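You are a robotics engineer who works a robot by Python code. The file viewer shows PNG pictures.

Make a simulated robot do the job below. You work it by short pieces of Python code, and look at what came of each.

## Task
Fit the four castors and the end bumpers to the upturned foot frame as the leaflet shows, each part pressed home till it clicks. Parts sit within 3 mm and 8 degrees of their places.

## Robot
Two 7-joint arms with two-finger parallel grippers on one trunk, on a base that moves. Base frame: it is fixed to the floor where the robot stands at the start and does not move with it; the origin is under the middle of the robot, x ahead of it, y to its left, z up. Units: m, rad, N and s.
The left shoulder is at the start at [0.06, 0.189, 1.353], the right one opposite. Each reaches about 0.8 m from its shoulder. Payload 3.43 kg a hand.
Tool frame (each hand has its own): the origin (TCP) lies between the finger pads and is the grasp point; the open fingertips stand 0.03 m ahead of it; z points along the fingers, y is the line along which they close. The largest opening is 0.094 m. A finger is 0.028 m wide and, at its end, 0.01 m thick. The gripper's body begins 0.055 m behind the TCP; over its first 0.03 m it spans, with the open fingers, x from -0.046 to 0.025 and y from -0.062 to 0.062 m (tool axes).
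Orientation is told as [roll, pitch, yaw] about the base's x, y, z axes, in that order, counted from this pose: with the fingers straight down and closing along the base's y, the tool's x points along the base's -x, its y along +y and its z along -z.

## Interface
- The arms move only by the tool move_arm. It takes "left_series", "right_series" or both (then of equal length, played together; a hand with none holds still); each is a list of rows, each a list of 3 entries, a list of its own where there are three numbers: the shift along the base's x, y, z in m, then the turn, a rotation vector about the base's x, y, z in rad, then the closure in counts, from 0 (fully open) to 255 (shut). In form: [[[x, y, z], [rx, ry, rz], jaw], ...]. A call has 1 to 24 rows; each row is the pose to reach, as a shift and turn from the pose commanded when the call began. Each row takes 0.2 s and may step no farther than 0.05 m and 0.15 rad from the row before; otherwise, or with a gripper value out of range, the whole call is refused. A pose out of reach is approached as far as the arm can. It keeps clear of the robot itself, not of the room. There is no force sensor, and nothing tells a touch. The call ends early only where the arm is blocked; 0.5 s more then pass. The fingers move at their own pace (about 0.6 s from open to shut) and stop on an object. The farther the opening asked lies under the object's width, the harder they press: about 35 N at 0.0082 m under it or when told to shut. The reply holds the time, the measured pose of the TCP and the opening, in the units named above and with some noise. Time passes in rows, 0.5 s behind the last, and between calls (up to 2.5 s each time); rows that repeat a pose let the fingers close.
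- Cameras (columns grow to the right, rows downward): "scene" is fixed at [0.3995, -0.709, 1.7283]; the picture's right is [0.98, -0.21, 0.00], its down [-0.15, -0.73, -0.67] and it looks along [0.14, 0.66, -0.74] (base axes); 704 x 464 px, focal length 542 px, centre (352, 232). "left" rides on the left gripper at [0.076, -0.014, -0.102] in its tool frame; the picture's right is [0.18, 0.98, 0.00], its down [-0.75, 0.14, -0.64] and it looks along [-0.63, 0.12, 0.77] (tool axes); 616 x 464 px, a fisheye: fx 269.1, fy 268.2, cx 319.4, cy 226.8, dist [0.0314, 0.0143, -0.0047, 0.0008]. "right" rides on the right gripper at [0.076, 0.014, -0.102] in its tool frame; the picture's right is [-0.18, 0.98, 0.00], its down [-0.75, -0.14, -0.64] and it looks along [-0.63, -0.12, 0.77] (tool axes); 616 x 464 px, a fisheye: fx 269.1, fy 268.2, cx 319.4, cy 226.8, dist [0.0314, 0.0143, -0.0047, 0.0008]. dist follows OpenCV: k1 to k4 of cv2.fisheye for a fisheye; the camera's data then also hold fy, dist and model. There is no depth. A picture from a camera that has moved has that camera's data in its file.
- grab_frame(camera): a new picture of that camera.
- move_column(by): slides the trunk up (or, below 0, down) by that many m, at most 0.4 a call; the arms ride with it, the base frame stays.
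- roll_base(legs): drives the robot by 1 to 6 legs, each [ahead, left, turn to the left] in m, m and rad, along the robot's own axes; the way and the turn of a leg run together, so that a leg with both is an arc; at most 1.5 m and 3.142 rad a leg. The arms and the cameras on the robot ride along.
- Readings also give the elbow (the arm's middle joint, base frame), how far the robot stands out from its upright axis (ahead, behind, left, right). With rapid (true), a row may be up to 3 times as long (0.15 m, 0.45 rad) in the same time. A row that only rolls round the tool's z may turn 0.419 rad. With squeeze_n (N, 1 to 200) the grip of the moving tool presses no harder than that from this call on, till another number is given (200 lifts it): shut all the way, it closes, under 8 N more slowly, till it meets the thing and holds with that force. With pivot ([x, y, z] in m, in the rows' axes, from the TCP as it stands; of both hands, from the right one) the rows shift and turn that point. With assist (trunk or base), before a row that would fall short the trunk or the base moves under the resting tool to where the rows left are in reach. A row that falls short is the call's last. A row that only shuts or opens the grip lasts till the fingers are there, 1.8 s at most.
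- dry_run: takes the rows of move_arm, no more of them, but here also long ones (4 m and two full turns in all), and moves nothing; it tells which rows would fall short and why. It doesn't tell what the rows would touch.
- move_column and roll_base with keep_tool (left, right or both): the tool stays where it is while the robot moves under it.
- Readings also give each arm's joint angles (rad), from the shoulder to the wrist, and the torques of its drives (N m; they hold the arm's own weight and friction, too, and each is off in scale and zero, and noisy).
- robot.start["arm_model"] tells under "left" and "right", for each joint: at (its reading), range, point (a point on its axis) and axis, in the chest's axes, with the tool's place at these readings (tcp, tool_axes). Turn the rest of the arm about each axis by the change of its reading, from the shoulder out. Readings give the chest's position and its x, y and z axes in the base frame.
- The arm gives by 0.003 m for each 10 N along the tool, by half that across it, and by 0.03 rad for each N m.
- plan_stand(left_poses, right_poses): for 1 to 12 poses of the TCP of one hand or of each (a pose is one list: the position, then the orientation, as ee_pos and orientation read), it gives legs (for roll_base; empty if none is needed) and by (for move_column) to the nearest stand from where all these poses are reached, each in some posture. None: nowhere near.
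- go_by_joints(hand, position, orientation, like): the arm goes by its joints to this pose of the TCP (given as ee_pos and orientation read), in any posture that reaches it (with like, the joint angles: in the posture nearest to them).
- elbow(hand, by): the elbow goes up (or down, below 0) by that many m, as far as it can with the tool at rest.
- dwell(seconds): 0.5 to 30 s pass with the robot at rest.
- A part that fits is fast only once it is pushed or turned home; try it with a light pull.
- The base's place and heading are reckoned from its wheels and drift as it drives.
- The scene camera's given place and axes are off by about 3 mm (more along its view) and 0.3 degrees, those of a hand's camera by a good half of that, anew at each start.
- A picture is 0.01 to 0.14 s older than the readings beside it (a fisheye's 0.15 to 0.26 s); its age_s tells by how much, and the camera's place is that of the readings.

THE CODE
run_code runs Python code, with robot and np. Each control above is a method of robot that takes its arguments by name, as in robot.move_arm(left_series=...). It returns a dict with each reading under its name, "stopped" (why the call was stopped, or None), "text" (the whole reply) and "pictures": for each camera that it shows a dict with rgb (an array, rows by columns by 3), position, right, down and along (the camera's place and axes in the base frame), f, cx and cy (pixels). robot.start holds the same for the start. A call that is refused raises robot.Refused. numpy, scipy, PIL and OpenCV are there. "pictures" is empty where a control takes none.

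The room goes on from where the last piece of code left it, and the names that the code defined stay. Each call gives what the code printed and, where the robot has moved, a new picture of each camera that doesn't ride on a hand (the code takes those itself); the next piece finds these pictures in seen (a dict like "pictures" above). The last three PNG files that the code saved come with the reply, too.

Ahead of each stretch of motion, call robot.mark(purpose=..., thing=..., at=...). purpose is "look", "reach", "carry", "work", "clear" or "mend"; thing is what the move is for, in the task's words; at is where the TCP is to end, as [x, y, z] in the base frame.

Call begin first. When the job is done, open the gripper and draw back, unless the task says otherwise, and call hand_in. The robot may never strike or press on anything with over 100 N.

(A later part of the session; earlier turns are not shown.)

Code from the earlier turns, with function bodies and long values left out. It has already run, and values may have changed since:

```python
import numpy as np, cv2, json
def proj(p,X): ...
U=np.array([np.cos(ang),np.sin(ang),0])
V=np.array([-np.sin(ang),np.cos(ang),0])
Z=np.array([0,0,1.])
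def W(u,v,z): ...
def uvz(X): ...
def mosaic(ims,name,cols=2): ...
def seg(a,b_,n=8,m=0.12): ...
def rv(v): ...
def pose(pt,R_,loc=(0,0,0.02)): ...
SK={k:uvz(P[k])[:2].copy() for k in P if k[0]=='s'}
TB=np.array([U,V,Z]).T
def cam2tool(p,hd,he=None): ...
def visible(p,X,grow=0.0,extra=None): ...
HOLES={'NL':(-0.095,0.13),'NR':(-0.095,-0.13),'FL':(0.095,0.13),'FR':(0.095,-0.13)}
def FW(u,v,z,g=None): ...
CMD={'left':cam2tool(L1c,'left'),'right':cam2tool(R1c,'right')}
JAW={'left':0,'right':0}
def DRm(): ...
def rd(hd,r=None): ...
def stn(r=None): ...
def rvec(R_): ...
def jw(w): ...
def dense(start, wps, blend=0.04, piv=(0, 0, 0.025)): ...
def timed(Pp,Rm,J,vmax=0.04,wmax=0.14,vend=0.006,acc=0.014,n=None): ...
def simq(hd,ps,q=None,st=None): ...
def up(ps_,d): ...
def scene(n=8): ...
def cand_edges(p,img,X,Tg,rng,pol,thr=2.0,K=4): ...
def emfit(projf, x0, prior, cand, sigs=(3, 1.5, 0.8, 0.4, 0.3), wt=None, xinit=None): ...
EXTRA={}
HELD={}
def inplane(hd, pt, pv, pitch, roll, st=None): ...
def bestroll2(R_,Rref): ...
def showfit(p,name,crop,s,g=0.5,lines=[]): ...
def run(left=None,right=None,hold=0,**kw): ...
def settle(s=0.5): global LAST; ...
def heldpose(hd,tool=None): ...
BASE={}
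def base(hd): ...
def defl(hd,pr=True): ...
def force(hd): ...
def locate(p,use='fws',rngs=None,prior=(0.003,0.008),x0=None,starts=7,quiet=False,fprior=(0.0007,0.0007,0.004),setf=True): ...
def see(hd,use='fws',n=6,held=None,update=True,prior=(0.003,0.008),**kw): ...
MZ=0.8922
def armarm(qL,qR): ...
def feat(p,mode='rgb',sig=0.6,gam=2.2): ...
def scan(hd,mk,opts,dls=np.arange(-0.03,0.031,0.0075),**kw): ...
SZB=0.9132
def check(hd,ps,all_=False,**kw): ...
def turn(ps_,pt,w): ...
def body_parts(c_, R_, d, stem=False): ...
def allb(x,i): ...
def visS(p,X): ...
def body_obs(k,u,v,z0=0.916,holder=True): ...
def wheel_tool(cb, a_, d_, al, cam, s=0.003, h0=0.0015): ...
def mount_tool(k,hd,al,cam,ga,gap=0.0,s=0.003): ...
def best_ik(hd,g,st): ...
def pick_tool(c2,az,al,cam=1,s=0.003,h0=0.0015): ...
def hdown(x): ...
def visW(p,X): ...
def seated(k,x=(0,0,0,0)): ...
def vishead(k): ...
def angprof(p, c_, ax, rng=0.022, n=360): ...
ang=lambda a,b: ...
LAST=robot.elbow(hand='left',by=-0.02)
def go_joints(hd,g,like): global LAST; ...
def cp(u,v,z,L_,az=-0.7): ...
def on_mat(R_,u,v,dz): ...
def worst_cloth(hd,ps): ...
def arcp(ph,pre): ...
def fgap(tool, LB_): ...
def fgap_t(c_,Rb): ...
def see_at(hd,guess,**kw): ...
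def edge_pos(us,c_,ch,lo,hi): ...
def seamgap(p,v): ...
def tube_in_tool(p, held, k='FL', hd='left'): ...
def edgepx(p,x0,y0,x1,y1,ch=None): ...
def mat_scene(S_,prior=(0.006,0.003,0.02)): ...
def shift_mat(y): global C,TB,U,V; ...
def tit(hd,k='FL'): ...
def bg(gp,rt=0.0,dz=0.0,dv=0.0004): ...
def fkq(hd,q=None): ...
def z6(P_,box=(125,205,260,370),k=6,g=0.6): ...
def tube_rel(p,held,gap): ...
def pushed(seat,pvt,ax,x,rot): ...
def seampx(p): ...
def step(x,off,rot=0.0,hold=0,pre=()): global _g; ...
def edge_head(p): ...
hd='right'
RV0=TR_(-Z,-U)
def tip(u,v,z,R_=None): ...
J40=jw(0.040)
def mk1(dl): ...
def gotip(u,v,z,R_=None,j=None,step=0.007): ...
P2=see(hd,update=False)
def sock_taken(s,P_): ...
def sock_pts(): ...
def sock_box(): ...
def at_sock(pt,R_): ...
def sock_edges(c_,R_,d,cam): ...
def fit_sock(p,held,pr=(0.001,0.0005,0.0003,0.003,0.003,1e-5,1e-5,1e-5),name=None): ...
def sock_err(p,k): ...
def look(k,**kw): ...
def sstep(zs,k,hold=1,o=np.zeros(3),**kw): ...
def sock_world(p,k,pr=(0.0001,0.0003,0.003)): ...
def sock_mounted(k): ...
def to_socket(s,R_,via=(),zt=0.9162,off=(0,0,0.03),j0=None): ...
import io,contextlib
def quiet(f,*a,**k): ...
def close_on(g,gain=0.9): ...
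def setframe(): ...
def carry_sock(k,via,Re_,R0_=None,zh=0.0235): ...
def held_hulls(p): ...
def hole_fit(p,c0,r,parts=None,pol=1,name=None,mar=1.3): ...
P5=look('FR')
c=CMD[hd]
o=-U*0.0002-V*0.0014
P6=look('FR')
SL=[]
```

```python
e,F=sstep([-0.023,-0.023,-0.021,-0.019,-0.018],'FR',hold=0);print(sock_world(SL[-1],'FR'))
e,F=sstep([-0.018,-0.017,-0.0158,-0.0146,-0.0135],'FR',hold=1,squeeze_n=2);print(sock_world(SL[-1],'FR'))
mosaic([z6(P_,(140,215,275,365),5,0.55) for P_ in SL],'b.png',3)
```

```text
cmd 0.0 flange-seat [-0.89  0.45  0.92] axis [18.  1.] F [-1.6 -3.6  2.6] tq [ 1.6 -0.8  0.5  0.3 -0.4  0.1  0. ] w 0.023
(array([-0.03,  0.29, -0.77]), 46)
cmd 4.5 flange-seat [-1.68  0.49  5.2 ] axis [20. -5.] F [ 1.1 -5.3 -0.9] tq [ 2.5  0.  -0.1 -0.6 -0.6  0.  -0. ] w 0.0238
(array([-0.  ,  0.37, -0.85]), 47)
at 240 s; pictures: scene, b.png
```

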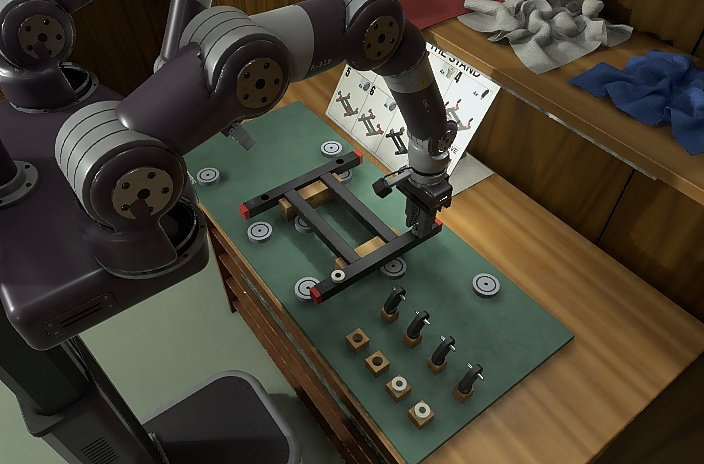

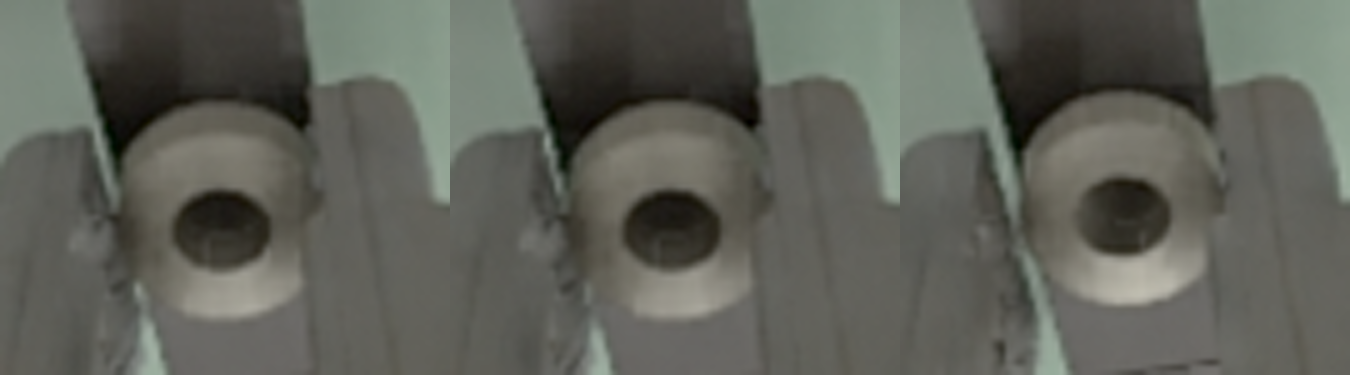

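```python
sock_mounted('FR');CMD[hd]=(SL[-1]['tool'][0],CMD[hd][1])
def roll_of(hd,pt,pv,t,R_): return np.degrees(rvec(inplane(hd,pt,pv,t,0).T@bestroll2(inplane(hd,pt,pv,t,0),R_))[2])
def ip_path(hd,pts,pv,t0,t1,r1,sa=0.1,sb=0.85,blend=0.03,j=None,dl=0,r0=None,Rend=None):
    # pivot pv follows pts; the tool stays in the arm's plane, pitch t0->t1, roll ->r1
    R0_=CMD[hd][1];p0=CMD[hd][0]+R0_@pv;I=np.eye(3)
    P_,_,_=dense((p0,I,0),[(p,I) for p in pts],blend,(0,0,0));n=len(P_);s=np.linspace(0,1,n);k=np.clip((s-sa)/(sb-sa),0,1);k=k*k*(3-2*k)*0.5+k*0.5
    r0=roll_of(hd,p0,pv,t0,R0_) if r0 is None else r0;st=stn()
    Rs=np.array([inplane(hd,P_[i],pv,t0+(t1-t0)*k[i],r0+(r1-r0)*k[i],st) for i in range(n)])
    e0=rvec(R0_@Rs[0].T);e1=np.zeros(3) if Rend is None else rvec(Rend@Rs[-1].T)
    Rs=np.array([rv(e0*np.clip(1-(s[i]-sa)/0.2,0,1)+e1*np.clip((s[i]-sb+0.2)/0.2,0,1))@Rs[i]@rv([dl*np.sin(np.pi*k[i]),0,0]) for i in range(n)])
    J=np.full(n,JAW[hd]) if j is None else np.interp(s,*j)
    return P_-Rs@pv,Rs,J
XO=0.007;TS=10
pvS=np.array([XO,0,0.03]);zS=SZB+0.0014+np.sin(np.radians(TS))*(0.014-XO)
gS=pose(W(*SK['s3'],zS),inplane(hd,W(*SK['s3'],zS),pvS,TS,0),pvS)
print('low corners',[np.round(uvz(gS[0]+gS[1]@[x,0,0.03])[2]*1e3,1) for x in(-0.014,0.014)])
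p0=CMD[hd][0]+CMD[hd][1]@pvS;J46=jw(0.046)
pts=[p0+Z*0.016,W(0.03,-0.19,0.985),W(-0.06,-0.28,0.985),W(*SK['s3'],0.965),W(*SK['s3'],zS+0.0015)]
mk=lambda o,dl:ip_path(hd,pts,pvS,0,TS,0,0.06,0.85,j=([0,0.02,0.1,1],[jw(0.034),jw(0.036),J46,J46]),dl=dl)
ps=scan(hd,mk,[0],vend=0.003,acc=0.011)
check(hd,ps,all_=True);print(worst_cloth(hd,ps))
```

```text
low corners [np.float64(919.5), np.float64(914.6)]
   0 12 +++++++++
  use (0, np.float64(0.0))
    [-0.01  1.11  0.25  1.3   0.    0.47  0.02] 0.0 0.0
    [0.02 1.03 0.3  1.39 0.   0.41 0.01] 0.0 0.0
    [0.09 0.93 0.36 1.51 0.   0.31 0.01] 0.0 0.0
    [0.17 0.85 0.42 1.61 0.01 0.2  0.  ] 0.0 0.0
    [ 0.25  0.79  0.48  1.7   0.02  0.09 -0.01] 0.0 0.0
    [ 0.35  0.73  0.56  1.74  0.06  0.   -0.06] 0.0001 0.002
    [ 0.45  0.66  0.66  1.76 -0.03 -0.08  0.03] 0.0 0.0
    [ 0.56  0.66  0.7   1.79 -0.01 -0.16  0.01] 0.0 0.0
    [ 0.68  0.67  0.73  1.8  -0.01 -0.23  0.01] 0.0 0.0
    [ 0.72  0.75  0.74  1.74 -0.01 -0.27  0.01] 0.0 0.0
    [ 0.72  0.81  0.75  1.69 -0.01 -0.29  0.01] 0.0 0.0
    [ 0.72  0.85  0.75  1.67 -0.01 -0.29  0.01] 0.0 0.0
right rows 12 q_end [ 0.72  0.85  0.75  1.67 -0.01 -0.29  0.01] maxerr 0.0001 0.002 {'shelf': 0.037, 'cloth': 0.032} {'fing-msFR': (11.9, 0), 'fing-s4': (5.3, 11), 'fing-sh2': (11.4, 11), 'fing-sh3': (5.4, 11), 'fing-sh4': (7.9, 11)} | every row is in reach
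[32, 50, 81, 115, 151, 185, 220, 254, 289, 301, 300, 297]
at 240 s; pictures: scene
```

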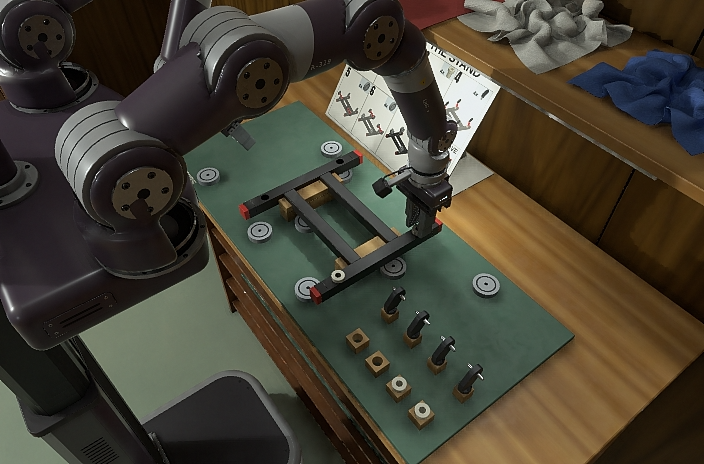

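```python
J42=jw(0.041);pts[-1]=W(*SK['s3'],zS+0.003)
ps=timed(*ip_path(hd,pts,pvS,0,TS,0,0.06,0.85,j=([0,0.02,0.1,1],[jw(0.034),jw(0.036),J42,J42])),vend=0.003,acc=0.011)
if check(hd,ps):
    robot.mark(purpose='reach',thing='castor socket',at=list(map(float,gS[0])))
    run(right=ps,squeeze_n=200);settle(0.5)
    P1=see(hd,fprior=(0.0002,0.0002,0.001));print('pivot',np.round(uvz(P1['tool'][0]+P1['tool'][1]@pvS)*1e3,2),SK['s3'],zS);showfit(P1,'b.png',(240,120,400,240),7,g=0.8)
```

```text
right rows 12 q_end [ 0.72  0.84  0.75  1.67 -0.01 -0.29  0.01] maxerr 0.0001 0.002 {'shelf': 0.037, 'cloth': 0.032} {'fing-msFR': (11.9, 0), 'fing-s3': (9.5, 11), 'fing-s4': (6.7, 11), 'fing-sh3': (5.5, 11), 'fing-sh4': (9.8, 11)} | every row is in reach
right t=243.2 uvz [-0.1278 -0.349   0.9488] read-cmd mm [ 1.1 -3.  -0.8] mrad [ 2.  2. -1.] w 0.0406 q [ 0.72  0.96  0.57  1.78  0.   -0.34  0.  ] chest z 1.3582
  locate s3 23/24 w8 17/17 | med 0.10 sd [0.5  0.32 0.78 5.52 5.6  2.2 ] frame [ 0.23 -0.91  0.55]
  seen-cmd mm [ 0.76 -1.73 -1.95] mrad [ 1.  0. -3.] | seen-read [ 0.3  2.5 -0.3] [ 1. -3. -2.]
pivot [-129.35 -346.61  916.87] [-0.1301 -0.3449] 0.9158155372436685
at 244 s; pictures: scene, b.png
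```

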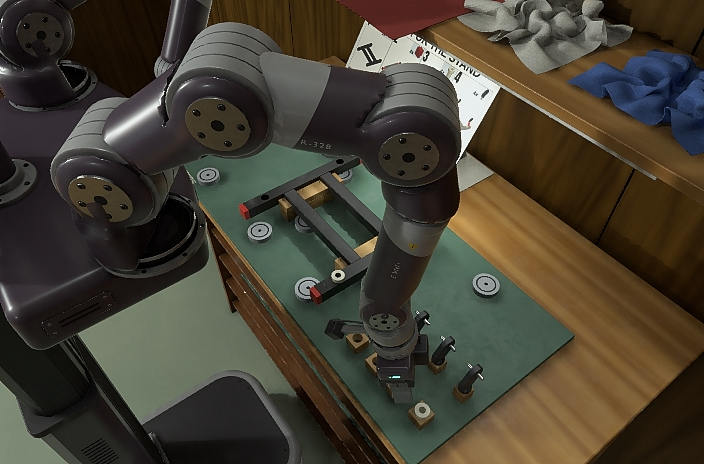

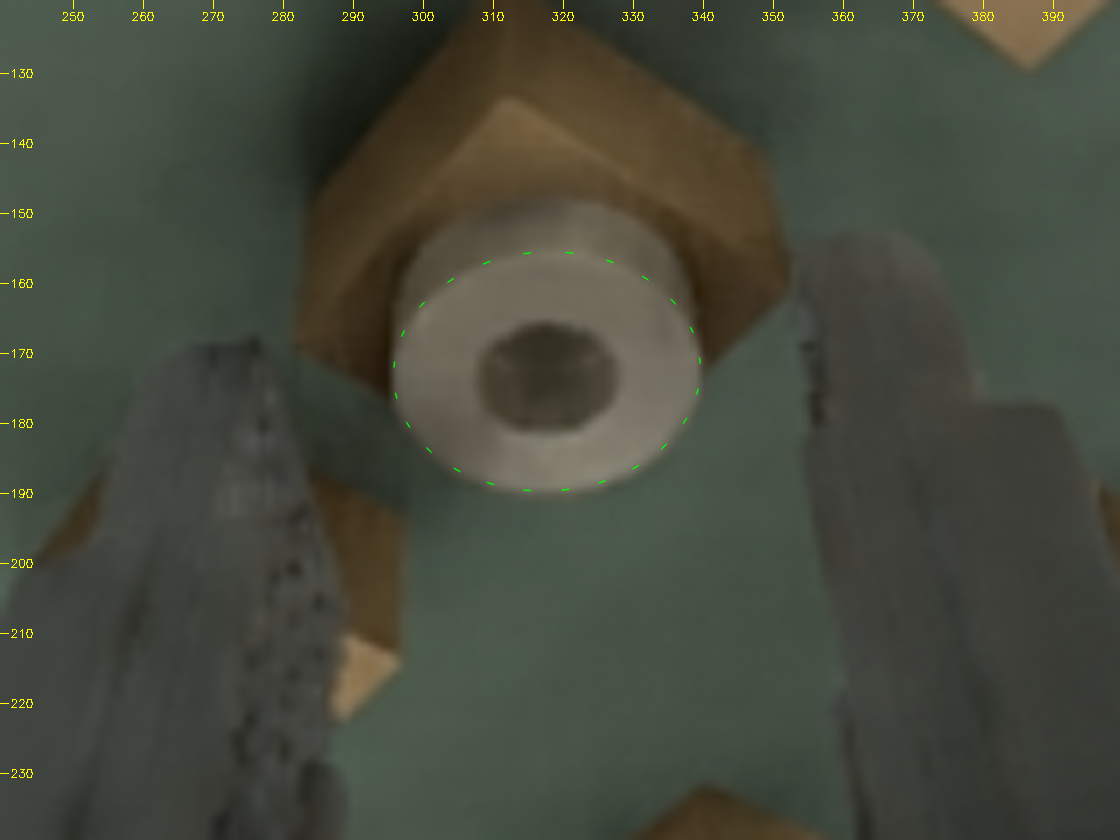

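```python
close_on(up(gS,Z*0.0003),1.0)
P3=see(hd,update=False,fprior=(0.0002,0.0002,0.001));print('pivot',np.round(uvz(P3['tool'][0]+P3['tool'][1]@pvS)*1e3,2),np.round(rvec(P3['tool'][1]@gS[1].T)@TB*1e3))
showfit(P3,'b.png',(260,120,380,210),8,g=0.7)
```

```text
right t=245.3 uvz [-0.1292 -0.3457  0.9483] read-cmd mm [-0.3  0.3  1.4] mrad [ 0.  3. -1.] w 0.0225 q [ 0.71  0.96  0.57  1.78  0.01 -0.35  0.  ] chest z 1.3582
   defl uvz mm [-0.1  2.8  1.2] mrad [ 1.  0. -3.] w 0.0225 dtau [-0.2  0.3 -0.2  0.1  0.1  0.2 -0. ]
[ 0.4  0.3 -0.8]
  locate s3 11/11 w8 16/16 | med 0.08 sd [0.74 0.53 1.16 5.81 6.13 3.03] frame [ 0.23 -0.91  0.55]
  seen-cmd mm [-0.11 -0.72 -0.78] mrad [ 1. -2.  1.] | seen-read [ 0.2 -1.1 -2.2] [ 1. -6.  2.]
pivot [-130.22 -345.62  915.33] [ 1. -2.  1.]
at 245 s; pictures: scene, b.png
```

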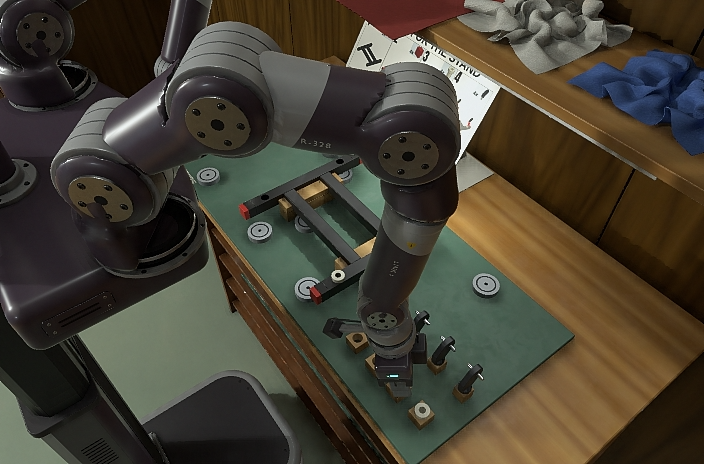

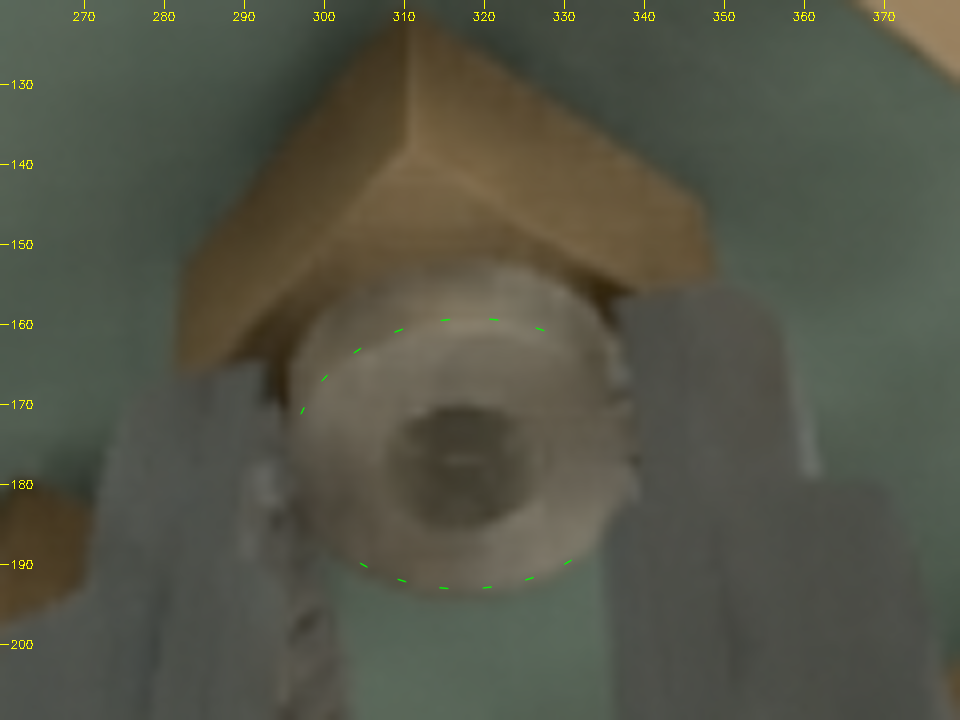

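```python
tl=(P3['tool'][0]+Z*0.0008,gS[1]);P3['tool']=tl
sock_taken('s3',P3);setframe()
c0=heldpose(hd)[0];h=FW(*HOLES['FL'],0.945);pvH=HELD[hd][0]
pts=[c0+Z*0.036,W(-0.122,-0.32,0.982),W(-0.075,-0.22,0.995),W(-0.02,-0.10,0.988),W(0.06,0.06,0.979),h+Z*0.032,h+Z*0.0235]
mk=lambda o,dl:ip_path(hd,pts,pvH,TS,TS,0,0.06,0.9,blend=0.02,dl=dl)
ps=scan(hd,mk,[0],vmax=0.037,vend=0.002,acc=0.007)
check(hd,ps,all_=True,held=sock_pts(),wmin=0.023,skip=('sh3',)); print(worst_cloth(hd,ps))
```

```text
held [ 7.86  0.67 32.82]
   0 20 ++++++...
  use (0, np.float64(-0.01125))
    [ 0.71  0.93  0.58  1.79  0.   -0.33  0.  ] 0.0 0.0
    [ 0.71  0.87  0.58  1.84  0.   -0.32  0.  ] 0.0 0.0
    [ 0.68  0.78  0.58  1.91 -0.   -0.3   0.01] 0.0 0.0
    [ 0.6   0.7   0.59  1.97 -0.01 -0.29  0.01] 0.0 0.0
    [ 0.48  0.67  0.6   1.98 -0.02 -0.29  0.02] 0.0 0.0
    [ 0.36  0.65  0.61  1.98 -0.03 -0.28  0.03] 0.0 0.0
    [ 0.25  0.65  0.6   1.97 -0.04 -0.25  0.04] 0.0 0.0
    [ 0.13  0.66  0.6   1.93 -0.06 -0.23  0.05] 0.0 0.0
    [ 0.03  0.68  0.58  1.89 -0.07 -0.19  0.06] 0.0 0.0
    [-0.07  0.71  0.56  1.84 -0.09 -0.14  0.09] 0.0 0.0
    [-0.16  0.75  0.52  1.78 -0.14 -0.09  0.13] 0.0 0.0
    [-0.23  0.84  0.4   1.76 -0.25 -0.04  0.24] 0.0001 0.001
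    [-0.3   1.07  0.    1.9  -0.4  -0.01  0.4 ] 0.0004 0.003
    [-0.36  1.19 -0.17  1.87  0.05  0.08 -0.06] 0.0 0.001
    [-0.42  1.2  -0.1   1.7   0.01  0.17 -0.02] 0.0 0.0
    [-0.46  1.22 -0.06  1.55  0.    0.26 -0.  ] 0.0 0.0
    [-0.49  1.25 -0.04  1.41  0.    0.34 -0.  ] 0.0 0.0
    [-0.51  1.27 -0.01  1.3   0.    0.41 -0.  ] 0.0 0.0
    [-0.52  1.3   0.01  1.21  0.    0.44 -0.  ] 0.0 0.0
    [-0.53  1.3   0.05  1.18  0.    0.45 -0.  ] 0.0 0.0
right rows 20 q_end [-0.53  1.3   0.05  1.18  0.    0.45 -0.  ] maxerr 0.0004 0.003 {'shelf': 0.059, 'cloth': 0.011} {'held-mat': (7.6, 0), 'held-c1p': (11.2, 6), 'held-t1': (2.5, 19)} | every row is in reach
[301, 301, 293, 268, 234, 203, 170, 142, 117, 94, 80, 63, 52, 42, 31, 22, 16, 14, 13, 13]
at 245 s; pictures: scene
```

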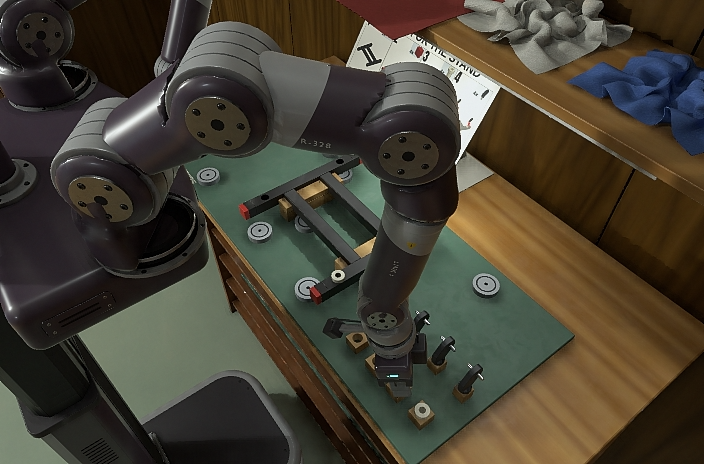

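```python
qL=np.array(LAST['left_joint angles']);print('arm-arm',min(armarm(qL,o[0]) for o in simq(hd,ps)))
robot.mark(purpose='carry',thing='castor socket',at=list(map(float,up(ps[-1],-Z*0.0235)[0])))
run(right=ps);settle(0.5)
P4=see(hd,held=sock_box())
Hn,y=fit_sock(P4,HELD[hd],(0.001,0.0005,0.001,0.004,0.004,1e-5,1e-5,1e-5),'a.png');HELD[hd]=(Hn[0]-np.array([0,0,0.0002]),Hn[1]);e=sock_err(P4,'FL');hh=hole_fit(P4,FW(*HOLES['FL'],0.945),0.0088,name='b.png')
```

```text
arm-arm 0.1287181544861542
right t=251.3 uvz [0.0957 0.1274 1.0057] read-cmd mm [-0.5 -2.6  3.5] mrad [1. 4. 4.] w 0.0225 q [-0.52  1.32 -0.04  1.25  0.01  0.43 -0.02] chest z 1.3605
  locate bot 12/21 hole 8/10 top 43/48 w4 25/25 w4b 11/13 w4o 18/18 w6 7/7 w6o 6/6 xbot 7/8 xtop 25/44 | med 0.18 sd [0.56 0.34 0.34 2.16 4.75 2.  ] frame [-1.5  -0.82  0.05]
  seen-cmd mm [-1.99 -0.35  2.85] mrad [  4. -17.   4.] | seen-read [-1.9  2.1 -0.8] [  4. -20.  -0.]
  sock fit [-1.28 -0.74  0.67 -1.53  4.09  0.    0.   -0.  ] sd [0.18 0.06 0.35 2.86 2.92 0.01 0.01 0.01] 92 99
  tip-hole mm [0.62 0.16 8.03] axis mrad [-13.  -3.]
  rim fit [-0.54  0.29  0.2 ] sd [0.12 0.07 0.07] 40 44
at 252 s; pictures: scene, a.png, b.png
```

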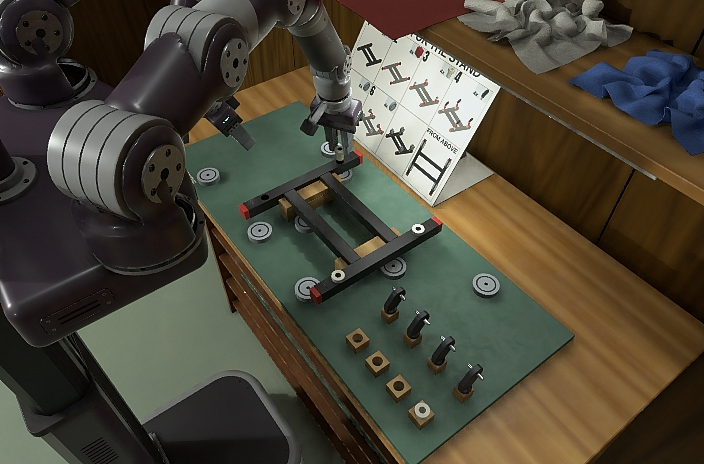

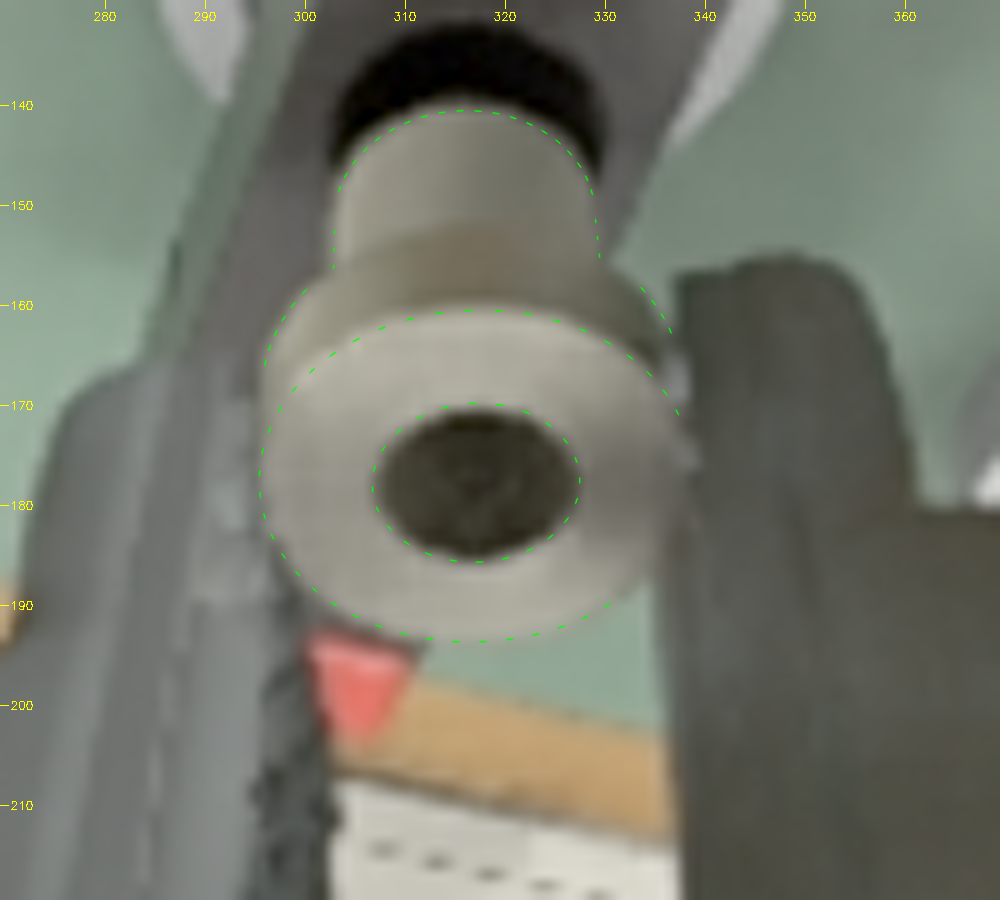

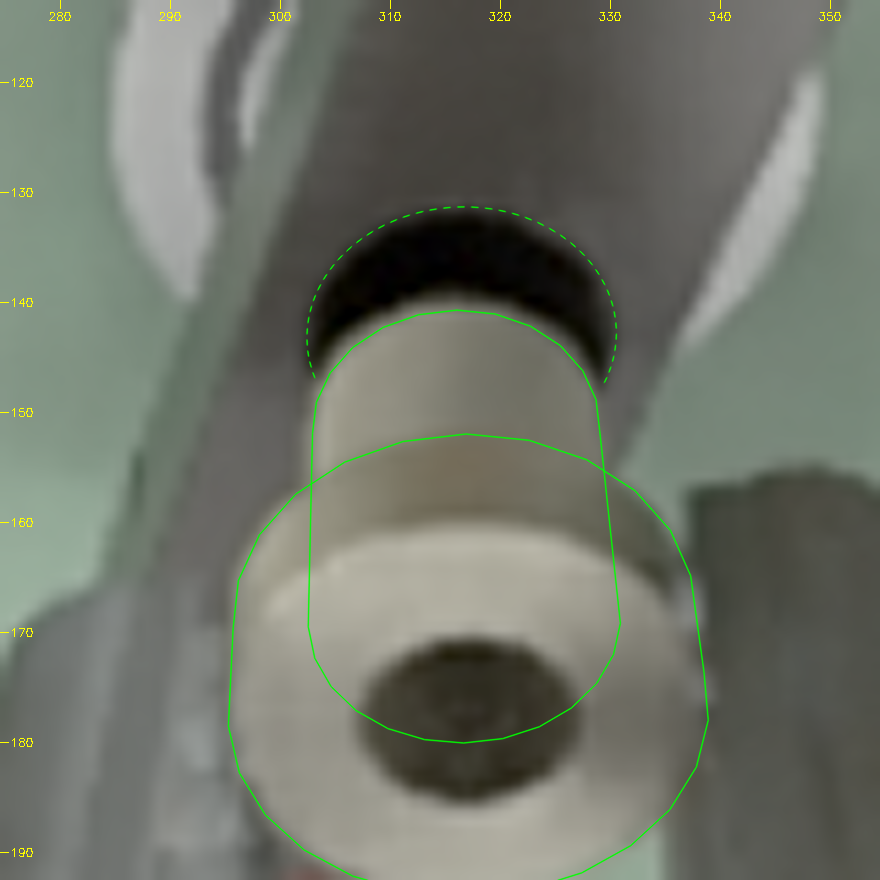

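```python
Rr=rv(TB@np.array([0.002,-0.003,-0.002]))@rd(hd)[1];CMD[hd]=(CMD[hd][0]+U*0.001,Rr)
c=CMD[hd];o=-U*0.0008
run(right=[(*up(c,o-Z*0.0025),255),(*up(c,o-Z*0.005),255),(*up(c,o-Z*0.0063),255)]);settle(0.5)
P5=see(hd,held=sock_box(),update=False,prior=(0.002,0.003));e=sock_err(P5,'FL');hh=hole_fit(P5,FW(*HOLES['FL'],0.945),0.0089,name='b.png')
```

```text
right t=252.7 uvz [0.0937 0.1287 0.9985] read-cmd mm [-0.4 -0.9 -0.2] mrad [-2.  3.  2.] w 0.0225 q [-0.52  1.34 -0.04  1.25  0.01  0.42 -0.01] chest z 1.3606
  locate bot 13/21 top 42/49 w4 20/20 w4b 10/10 w4o 16/16 w6 7/7 w6o 4/4 xbot 0/12 xtop 36/43 | med 0.20 sd [0.34 0.31 0.31 1.78 2.73 1.7 ] frame [-1.07 -0.3  -3.72]
  seen-cmd mm [-0.87  0.65  0.13] mrad [ 2. -3.  0.] | seen-read [-0.6  1.5  0.3] [ 4. -6. -2.]
  tip-hole mm [-1.76  0.59  1.84] axis mrad [ 1. -3.]
  rim fit [0. 0. 0.] sd [0.7 0.7 0.1] 0 19
at 253 s; pictures: scene, b.png
```

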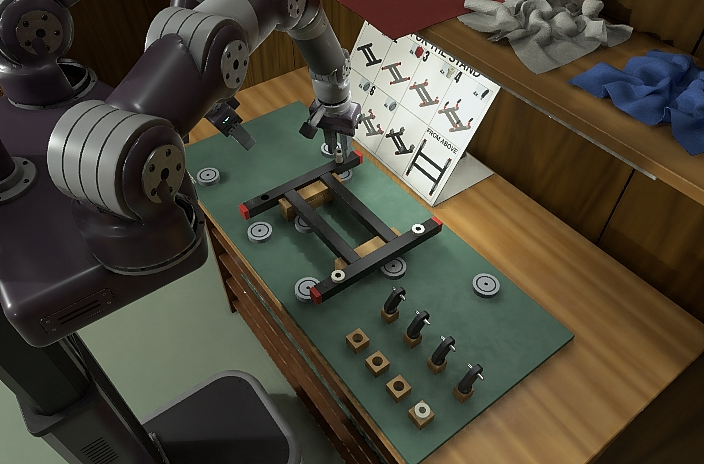

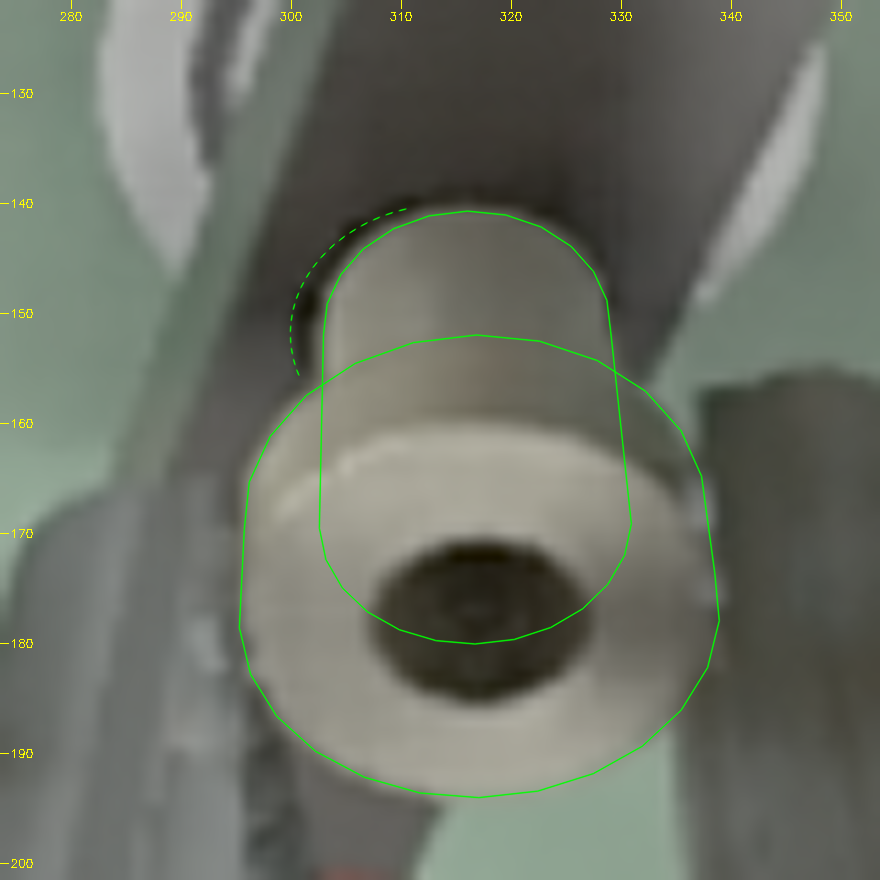

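```python
base(hd);c=CMD[hd];o=U*0.0015-V*0.0005
run(right=[(*up(c,o),255),(*up(c,o-Z*0.0005),255),(*up(c,o-Z*0.002),255),(*up(c,o-Z*0.004),255),(*up(c,o-Z*0.006),255)],hold=1);defl(hd);print(np.round(force(hd),1))
P6=see(hd,held=sock_box(),update=False,prior=(0.002,0.003));e=sock_err(P6,'FL');hh=hole_fit(P6,FW(*HOLES['FL'],0.945),0.0088,name='b.png',mar=-1)
```

```text
right t=254.6 uvz [0.0961 0.1279 0.9911] read-cmd mm [ 0.5 -1.2 -1.6] mrad [-2.  3.  2.] w 0.0225 q [-0.52  1.36 -0.04  1.22  0.01  0.42 -0.01] chest z 1.3605
   defl uvz mm [ 0.9 -0.3 -1.4] mrad [0. 0. 0.] w 0.0225 dtau [ 0.1 -0.  -0.1  0.4  0.  -0.1  0. ]
[-0.5 -0.5  0.6]
  locate bot 11/20 top 42/48 w4 22/22 w4b 8/8 w4o 17/17 w6 7/7 w6o 4/4 xbot 0/11 xtop 32/42 | med 0.22 sd [0.33 0.3  0.3  1.77 2.73 1.7 ] frame [-1.12 -0.27 -4.3 ]
  seen-cmd mm [-0.71  1.12  0.32] mrad [ 2. -2.  0.] | seen-read [-1.3  2.2  1.9] [ 4. -5. -2.]
  tip-hole mm [-0.15  0.6  -3.96] axis mrad [ 2. -3.]
  rim fit [0. 0. 0.] sd [0.7 0.7 0.1] 0 14
at 255 s; pictures: scene, b.png
```

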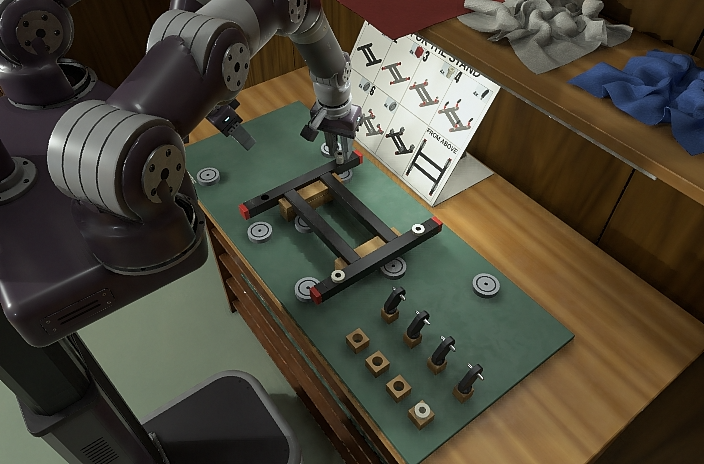

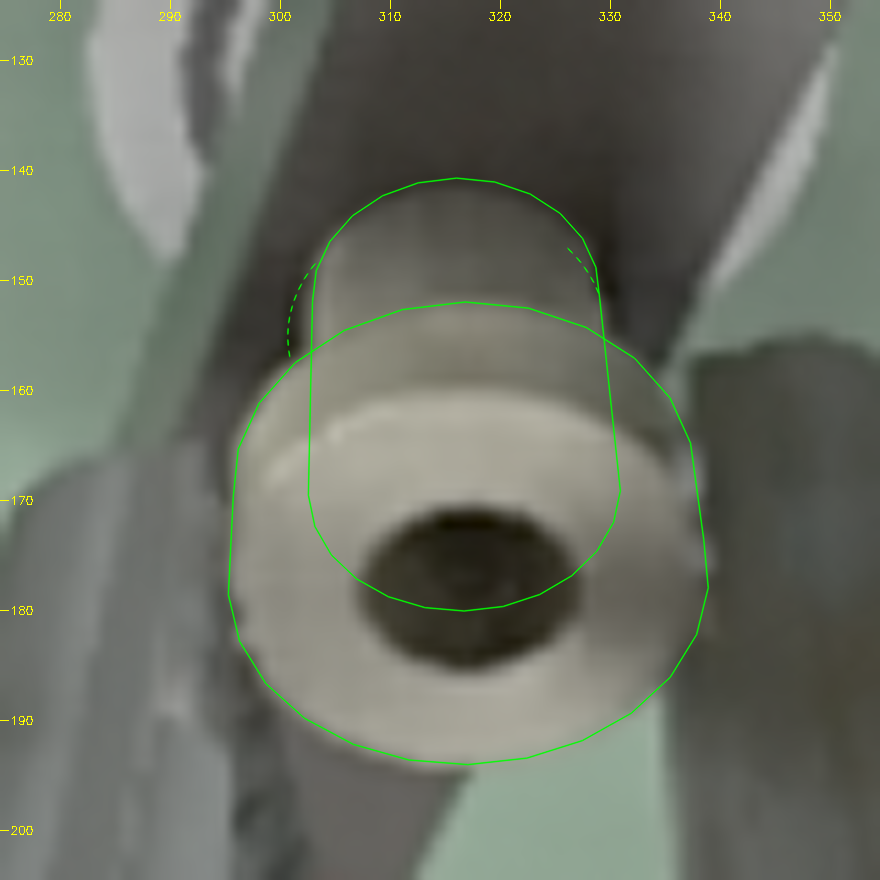

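```python
cS=CMD[hd];zc=-0.0046;SL=[]
def sstep(zs,k,hold=1,o=np.zeros(3),**kw):
    with contextlib.redirect_stdout(io.StringIO()):
        run(right=[(*up(cS,o+Z*(z-zc)),255) for z in zs],hold=hold,**kw);F=force(hd);tq=np.array(LAST[hd+'_joint torques'])-BASE[hd][2]
        gs=up(cS,Z*(max(zs[-1]+0.0005,-0.018)-zc));p=see_at(hd,gs,held=sock_box(),prior=(0.002,0.004));c_,R_=heldpose(hd,p['tool'])
    e=(c_-FW(*HOLES[k],0.945))@TB*1e3;SL.append(p)
    print('cmd %.1f flange-seat'%((zs[-1]+0.018)*1e3),np.round(e,2),'axis',np.round(R_[:,2]@TB*1e3)[:2],'F',np.round(F,1),'tq',np.round(tq,1),'w',LAST[hd+'_gripper_width'],'read z %.1f'%(rd(hd)[0][2]*1e3),'sock',sock_world(p,k));return e,F
robot.mark(purpose='work',thing='castor socket',at=list(map(float,up(cS,-Z*0.0134)[0])))
e,F=sstep([-0.008,-0.012,-0.0155,-0.018,-0.020,-0.022,-0.023],'FL',hold=0)
mosaic([z6(P_,(130,215,275,365),5,0.55) for P_ in SL],'b.png',1)
```

```text
cmd -5.0 flange-seat [ 1.05  0.56 -1.74] axis [  1. -12.] F [ 0.7  3.7 -8.5] tq [-1.5  3.8  1.7  1.2  0.4 -0.3  0. ] w 0.0225 read z 977.7 sock (array([ 0.  , -0.01, -0.44]), 48)
at 256 s; pictures: scene, b.png
```

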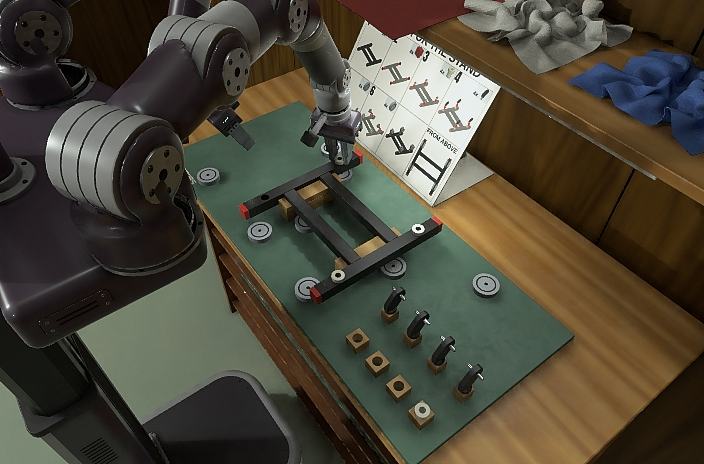

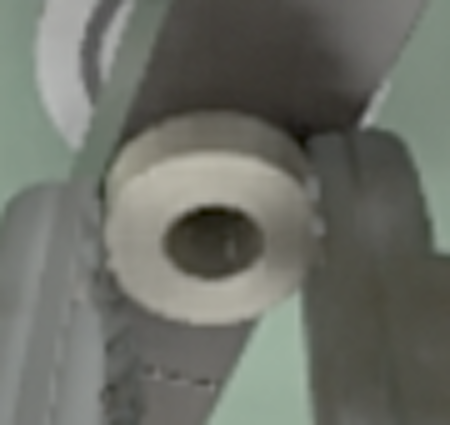

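```python
e,F=sstep([-0.024,-0.024,-0.0215,-0.0195,-0.0185],'FL',hold=0)
e,F=sstep([-0.0185,-0.0175,-0.0163,-0.0151,-0.014],'FL',hold=1,squeeze_n=2)
mosaic([z6(P_,(130,215,275,365),5,0.55) for P_ in SL],'b.png',3)
```

```text
cmd -0.5 flange-seat [ 1.13  0.59 -1.82] axis [  2. -12.] F [-0.5  2.6 -2.4] tq [-1.3  0.8  0.6  0.4  0.4 -0.5  0.1] w 0.0225 read z 977.7 sock (array([ 0.01, -0.  , -0.45]), 48)
cmd 4.0 flange-seat [1.93 0.98 2.1 ] axis [ -1. -13.] F [-0.8 -0.6  1.1] tq [ 0.1 -0.3  0.1  0.3  0.  -0.   0. ] w 0.0241 read z 982.7 sock (array([ 0.02, -0.06, -0.45]), 49)
at 259 s; pictures: scene, b.png
```

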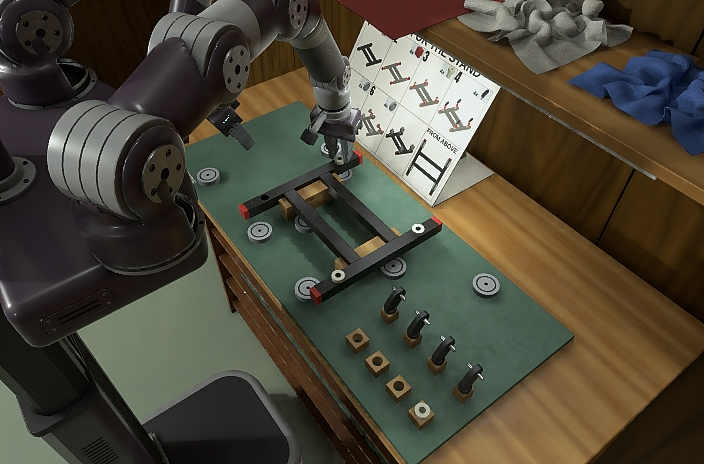

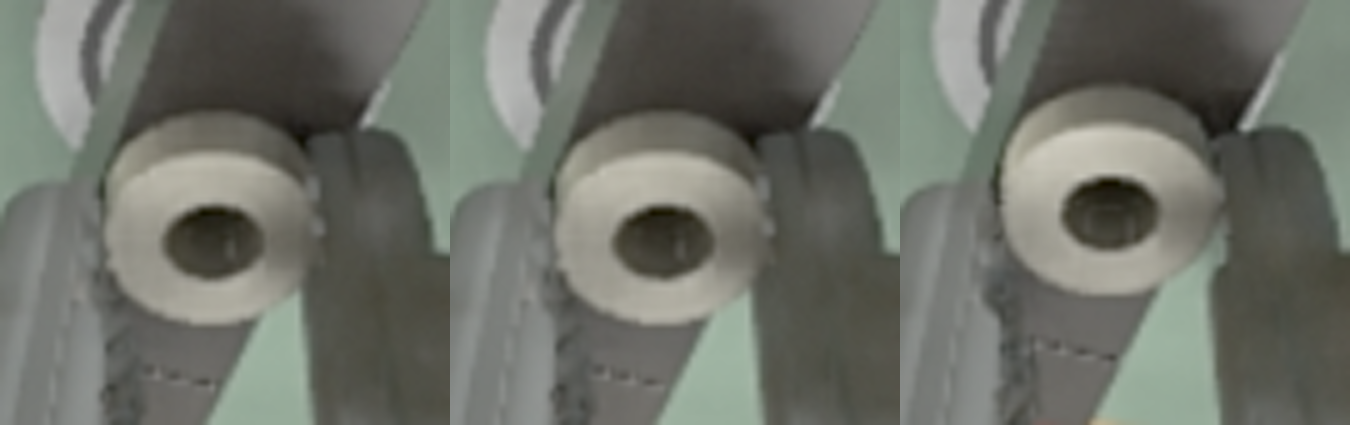

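```python
sock_mounted('FL');CMD[hd]=up(cS,Z*(-0.014-zc));setframe()
HL=dict(u=-0.1301,v=-0.2347,dv=-0.0551,hw=0.0145,z=0.9132)
def holder_edges(cam,h,idx=range(4),top=True):
    oy=uvz(cam['position']);L_=[]
    for i in idx:
        u,v=h['u'],h['v']+i*h['dv'];w=h['hw'];z=h['z']
        for s in(1,-1):
            fu=(oy[0]-u-s*w)*s>0.012;fv=(oy[1]-v-s*w)*s>0.012
            # silhouette edges only: far top edges, near bottom edges, and top edges seen from straight above
            L_.append(seg(W(u+s*w,v-w,MZ if fu else z),W(u+s*w,v+w,MZ if fu else z),6,0.003)) if fu or (oy[0]-u-s*w)*s<-0.004 else None
            L_.append(seg(W(u-w,v+s*w,MZ if fv else z),W(u+w,v+s*w,MZ if fv else z),6,0.003)) if fv or (oy[1]-v-s*w)*s<-0.004 else None
    return L_
def hpts(p,h):
    L_=holder_edges(p,h);return np.concatenate([l[0] for l in L_]),np.concatenate([l[1] for l in L_])
S1=scene();views=[P2,S1];ks=['u','v','dv','hw','z'];y=np.zeros(5);mkh=lambda y:dict(zip(ks,np.array([HL[k] for k in ks])+y))
for rng in(3,2):
    vs=[visible(p,hpts(p,mkh(y))[0]) for p in views];cs=[cand_edges(p,feat(p),*[a[v] for a in hpts(p,mkh(y))],rng,0) for p,v in zip(views,vs)]
    y,w,r_,sd,sc=emfit(lambda y:np.concatenate([proj(p,hpts(p,mkh(y))[0][v]) for p,v in zip(views,vs)]),np.zeros(5),[0.001,0.001,0.0003,0.001,0.001],[np.concatenate([c[j] for c in cs]) for j in range(4)],(1.2,0.8,0.5,0.35),xinit=y)
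print(np.round(y*1e3,2),np.round(sd*1e3,2),(w>0.5).sum(),len(w));HL=mkh(y)
EXTRA['hold']=lambda cam:[(l,0) for l in holder_edges(cam,HL)] if 'hd' in cam and np.linalg.norm(cam['position']-W(-0.13,-0.32,0.91))<0.3 else []
q=locate(P1,fprior=(0.0002,0.0002,0.001),setf=False);print(np.round((cam2tool(q,hd)[0]-P1['tool'][0])@TB*1e3,2));showfit(q,'b.png',(150,60,560,300),3,g=0.7)
```

```text
[-0.3  -0.04 -0.13  0.11 -0.67] [0.09 0.11 0.07 0.08 0.21] 141 176
  locate hold 37/44 w8 17/17 | med 0.15 sd [0.2  0.18 0.31 2.69 1.79 1.2 ] frame [-1.13 -0.2   1.33]
[-0.28 -0.19 -0.26]
at 259 s; pictures: b.png
```

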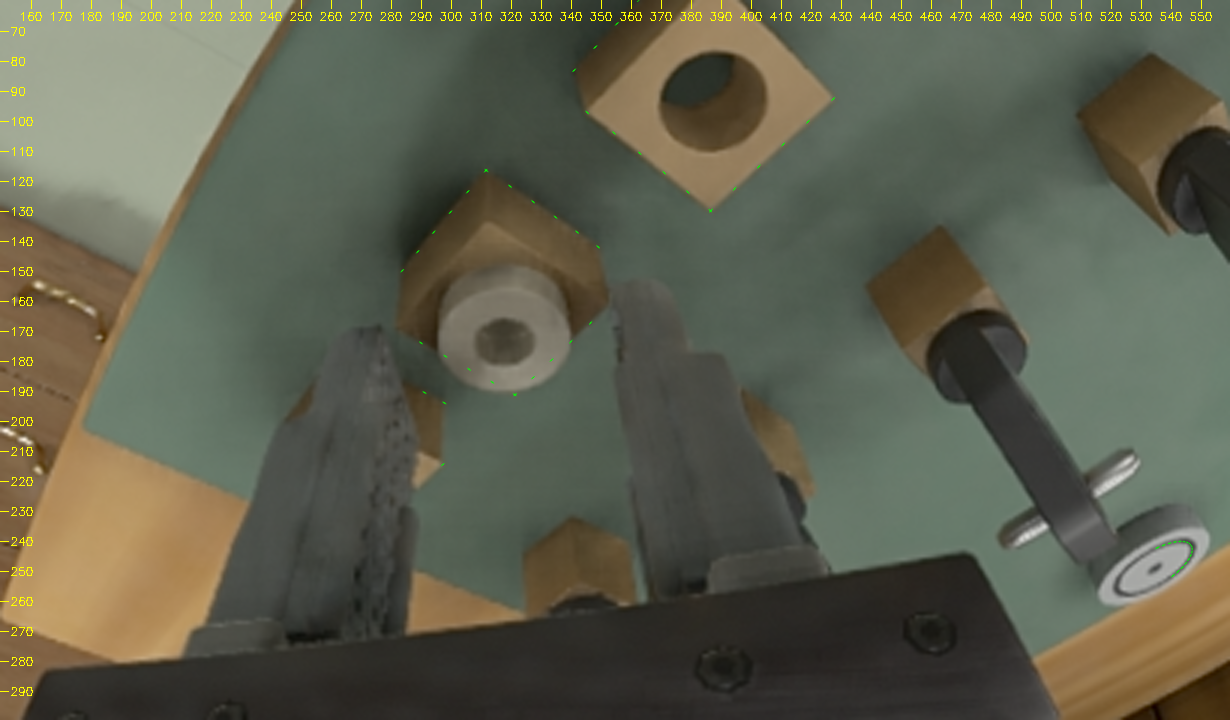

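```python
pvT=np.array([0,0,0.03]);p0=CMD[hd][0]+CMD[hd][1]@pvT;gS=tip(*SK['s4'],0.9152,RV0)
pts=[p0+Z*0.014-U*0.002,W(0.03,0.03,0.982),W(-0.06,-0.17,0.985),W(-0.115,-0.35,0.978),W(*SK['s4'],0.955),W(*SK['s4'],0.917)]
r1=roll_of(hd,W(*SK['s4'],0.917),pvT,0,RV0);print(r1)
def ip_path(hd,pts,pv,t0,t1,r1,sa=0.1,sb=0.85,blend=0.03,j=None,dl=0,r0=None,Rend=None,ta=None,tb=None):
    R0_=CMD[hd][1];p0=CMD[hd][0]+R0_@pv;I=np.eye(3)
    P_,_,_=dense((p0,I,0),[(p,I) for p in pts],blend,(0,0,0));n=len(P_);s=np.linspace(0,1,n)
    def ramp(a,b): k=np.clip((s-a)/(b-a),0,1);return k*k*(3-2*k)*0.5+k*0.5
    k=ramp(sa,sb);kt=ramp(sa if ta is None else ta,sb if tb is None else tb)
    r0=roll_of(hd,p0,pv,t0,R0_) if r0 is None else r0;st=stn()
    Rs=np.array([inplane(hd,P_[i],pv,t0+(t1-t0)*kt[i],r0+(r1-r0)*k[i],st) for i in range(n)])
    e0=rvec(R0_@Rs[0].T);e1=np.zeros(3) if Rend is None else rvec(Rend@Rs[-1].T);sh=st[0]+st[1]@np.array([0.0585,0.1888*(1 if hd=='left' else -1),0])
    def rad(p): d=p-sh;d[2]=0;return d/np.linalg.norm(d)
    Rs=np.array([rv(e0*np.clip(1-(s[i]-sa)/0.2,0,1)+e1*np.clip((s[i]-sb+0.2)/0.2,0,1)-rad(P_[i])*dl*np.sin(np.pi*k[i]))@Rs[i] for i in range(n)])
    J=np.full(n,JAW[hd]) if j is None else np.interp(s,*j)
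    return P_-Rs@pv,Rs,J
mk=lambda o,dl:ip_path(hd,pts,pvT,TS,0,r1,0.04,0.9,j=([0,0.02,0.1,1],[jw(0.034),jw(0.036),J40,J40]),dl=dl,ta=0.12,tb=0.45)
ps=scan(hd,mk,[0],vend=0.003,acc=0.011)
ok=check(hd,ps,all_=True);print(worst_cloth(hd,ps))
```

```text
-47.764836814770725
   0 19 +++++++++
  use (0, np.float64(0.0))
    [-0.52  1.33  0.02  1.21  0.01  0.41 -0.02] 0.0 0.0
    [-0.5   1.22  0.1   1.32  0.01  0.33 -0.03] 0.0 0.0
    [-0.47  1.11  0.18  1.46  0.02  0.22 -0.07] 0.0 0.0
    [-0.42  1.02  0.25  1.57  0.02  0.16 -0.12] 0.0 0.0
    [-0.37  0.95  0.3   1.64  0.01  0.13 -0.18] 0.0 0.0
    [-0.3   0.91  0.34  1.7   0.01  0.12 -0.24] 0.0 0.0
    [-0.22  0.87  0.38  1.75  0.02  0.11 -0.32] 0.0 0.0
    [-0.13  0.84  0.41  1.79  0.02  0.09 -0.39] 0.0 0.0
    [-0.02  0.8   0.45  1.83  0.03  0.05 -0.48] 0.0 0.0
    [ 0.09  0.76  0.52  1.85  0.07  0.01 -0.58] 0.0 0.001
    [ 0.21  0.7   0.62  1.81  0.08  0.01 -0.67] 0.0 0.001
    [ 0.34  0.68  0.67  1.77  0.08  0.02 -0.73] 0.0 0.0
    [ 0.46  0.68  0.67  1.76  0.06  0.03 -0.77] 0.0 0.0
    [ 0.58  0.7   0.65  1.73  0.04  0.06 -0.8 ] 0.0 0.0
    [ 0.7   0.73  0.63  1.68  0.02  0.09 -0.83] 0.0 0.0
    [ 0.79  0.8   0.61  1.61  0.02  0.12 -0.85] 0.0 0.0
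    [ 0.84  0.88  0.6   1.54  0.02  0.13 -0.85] 0.0 0.0
    [ 0.84  0.94  0.6   1.49  0.02  0.11 -0.85] 0.0 0.0
    [ 0.84  0.97  0.6   1.47  0.02  0.1  -0.85] 0.0 0.0
right rows 19 q_end [ 0.84  0.97  0.6   1.47  0.02  0.1  -0.85] maxerr 0.0000 0.001 {'shelf': 0.068, 'cloth': 0.019} {'fing-msFL': (11.5, 0), 'fing-s4': (9.2, 18), 'fing-sh3': (10.8, 18), 'fing-sh4': (7.3, 18)} | every row is in reach
[21, 24, 34, 44, 49, 54, 59, 68, 90, 118, 149, 186, 223, 262, 296, 320, 329, 327, 326]
at 259 s; pictures: scene
```

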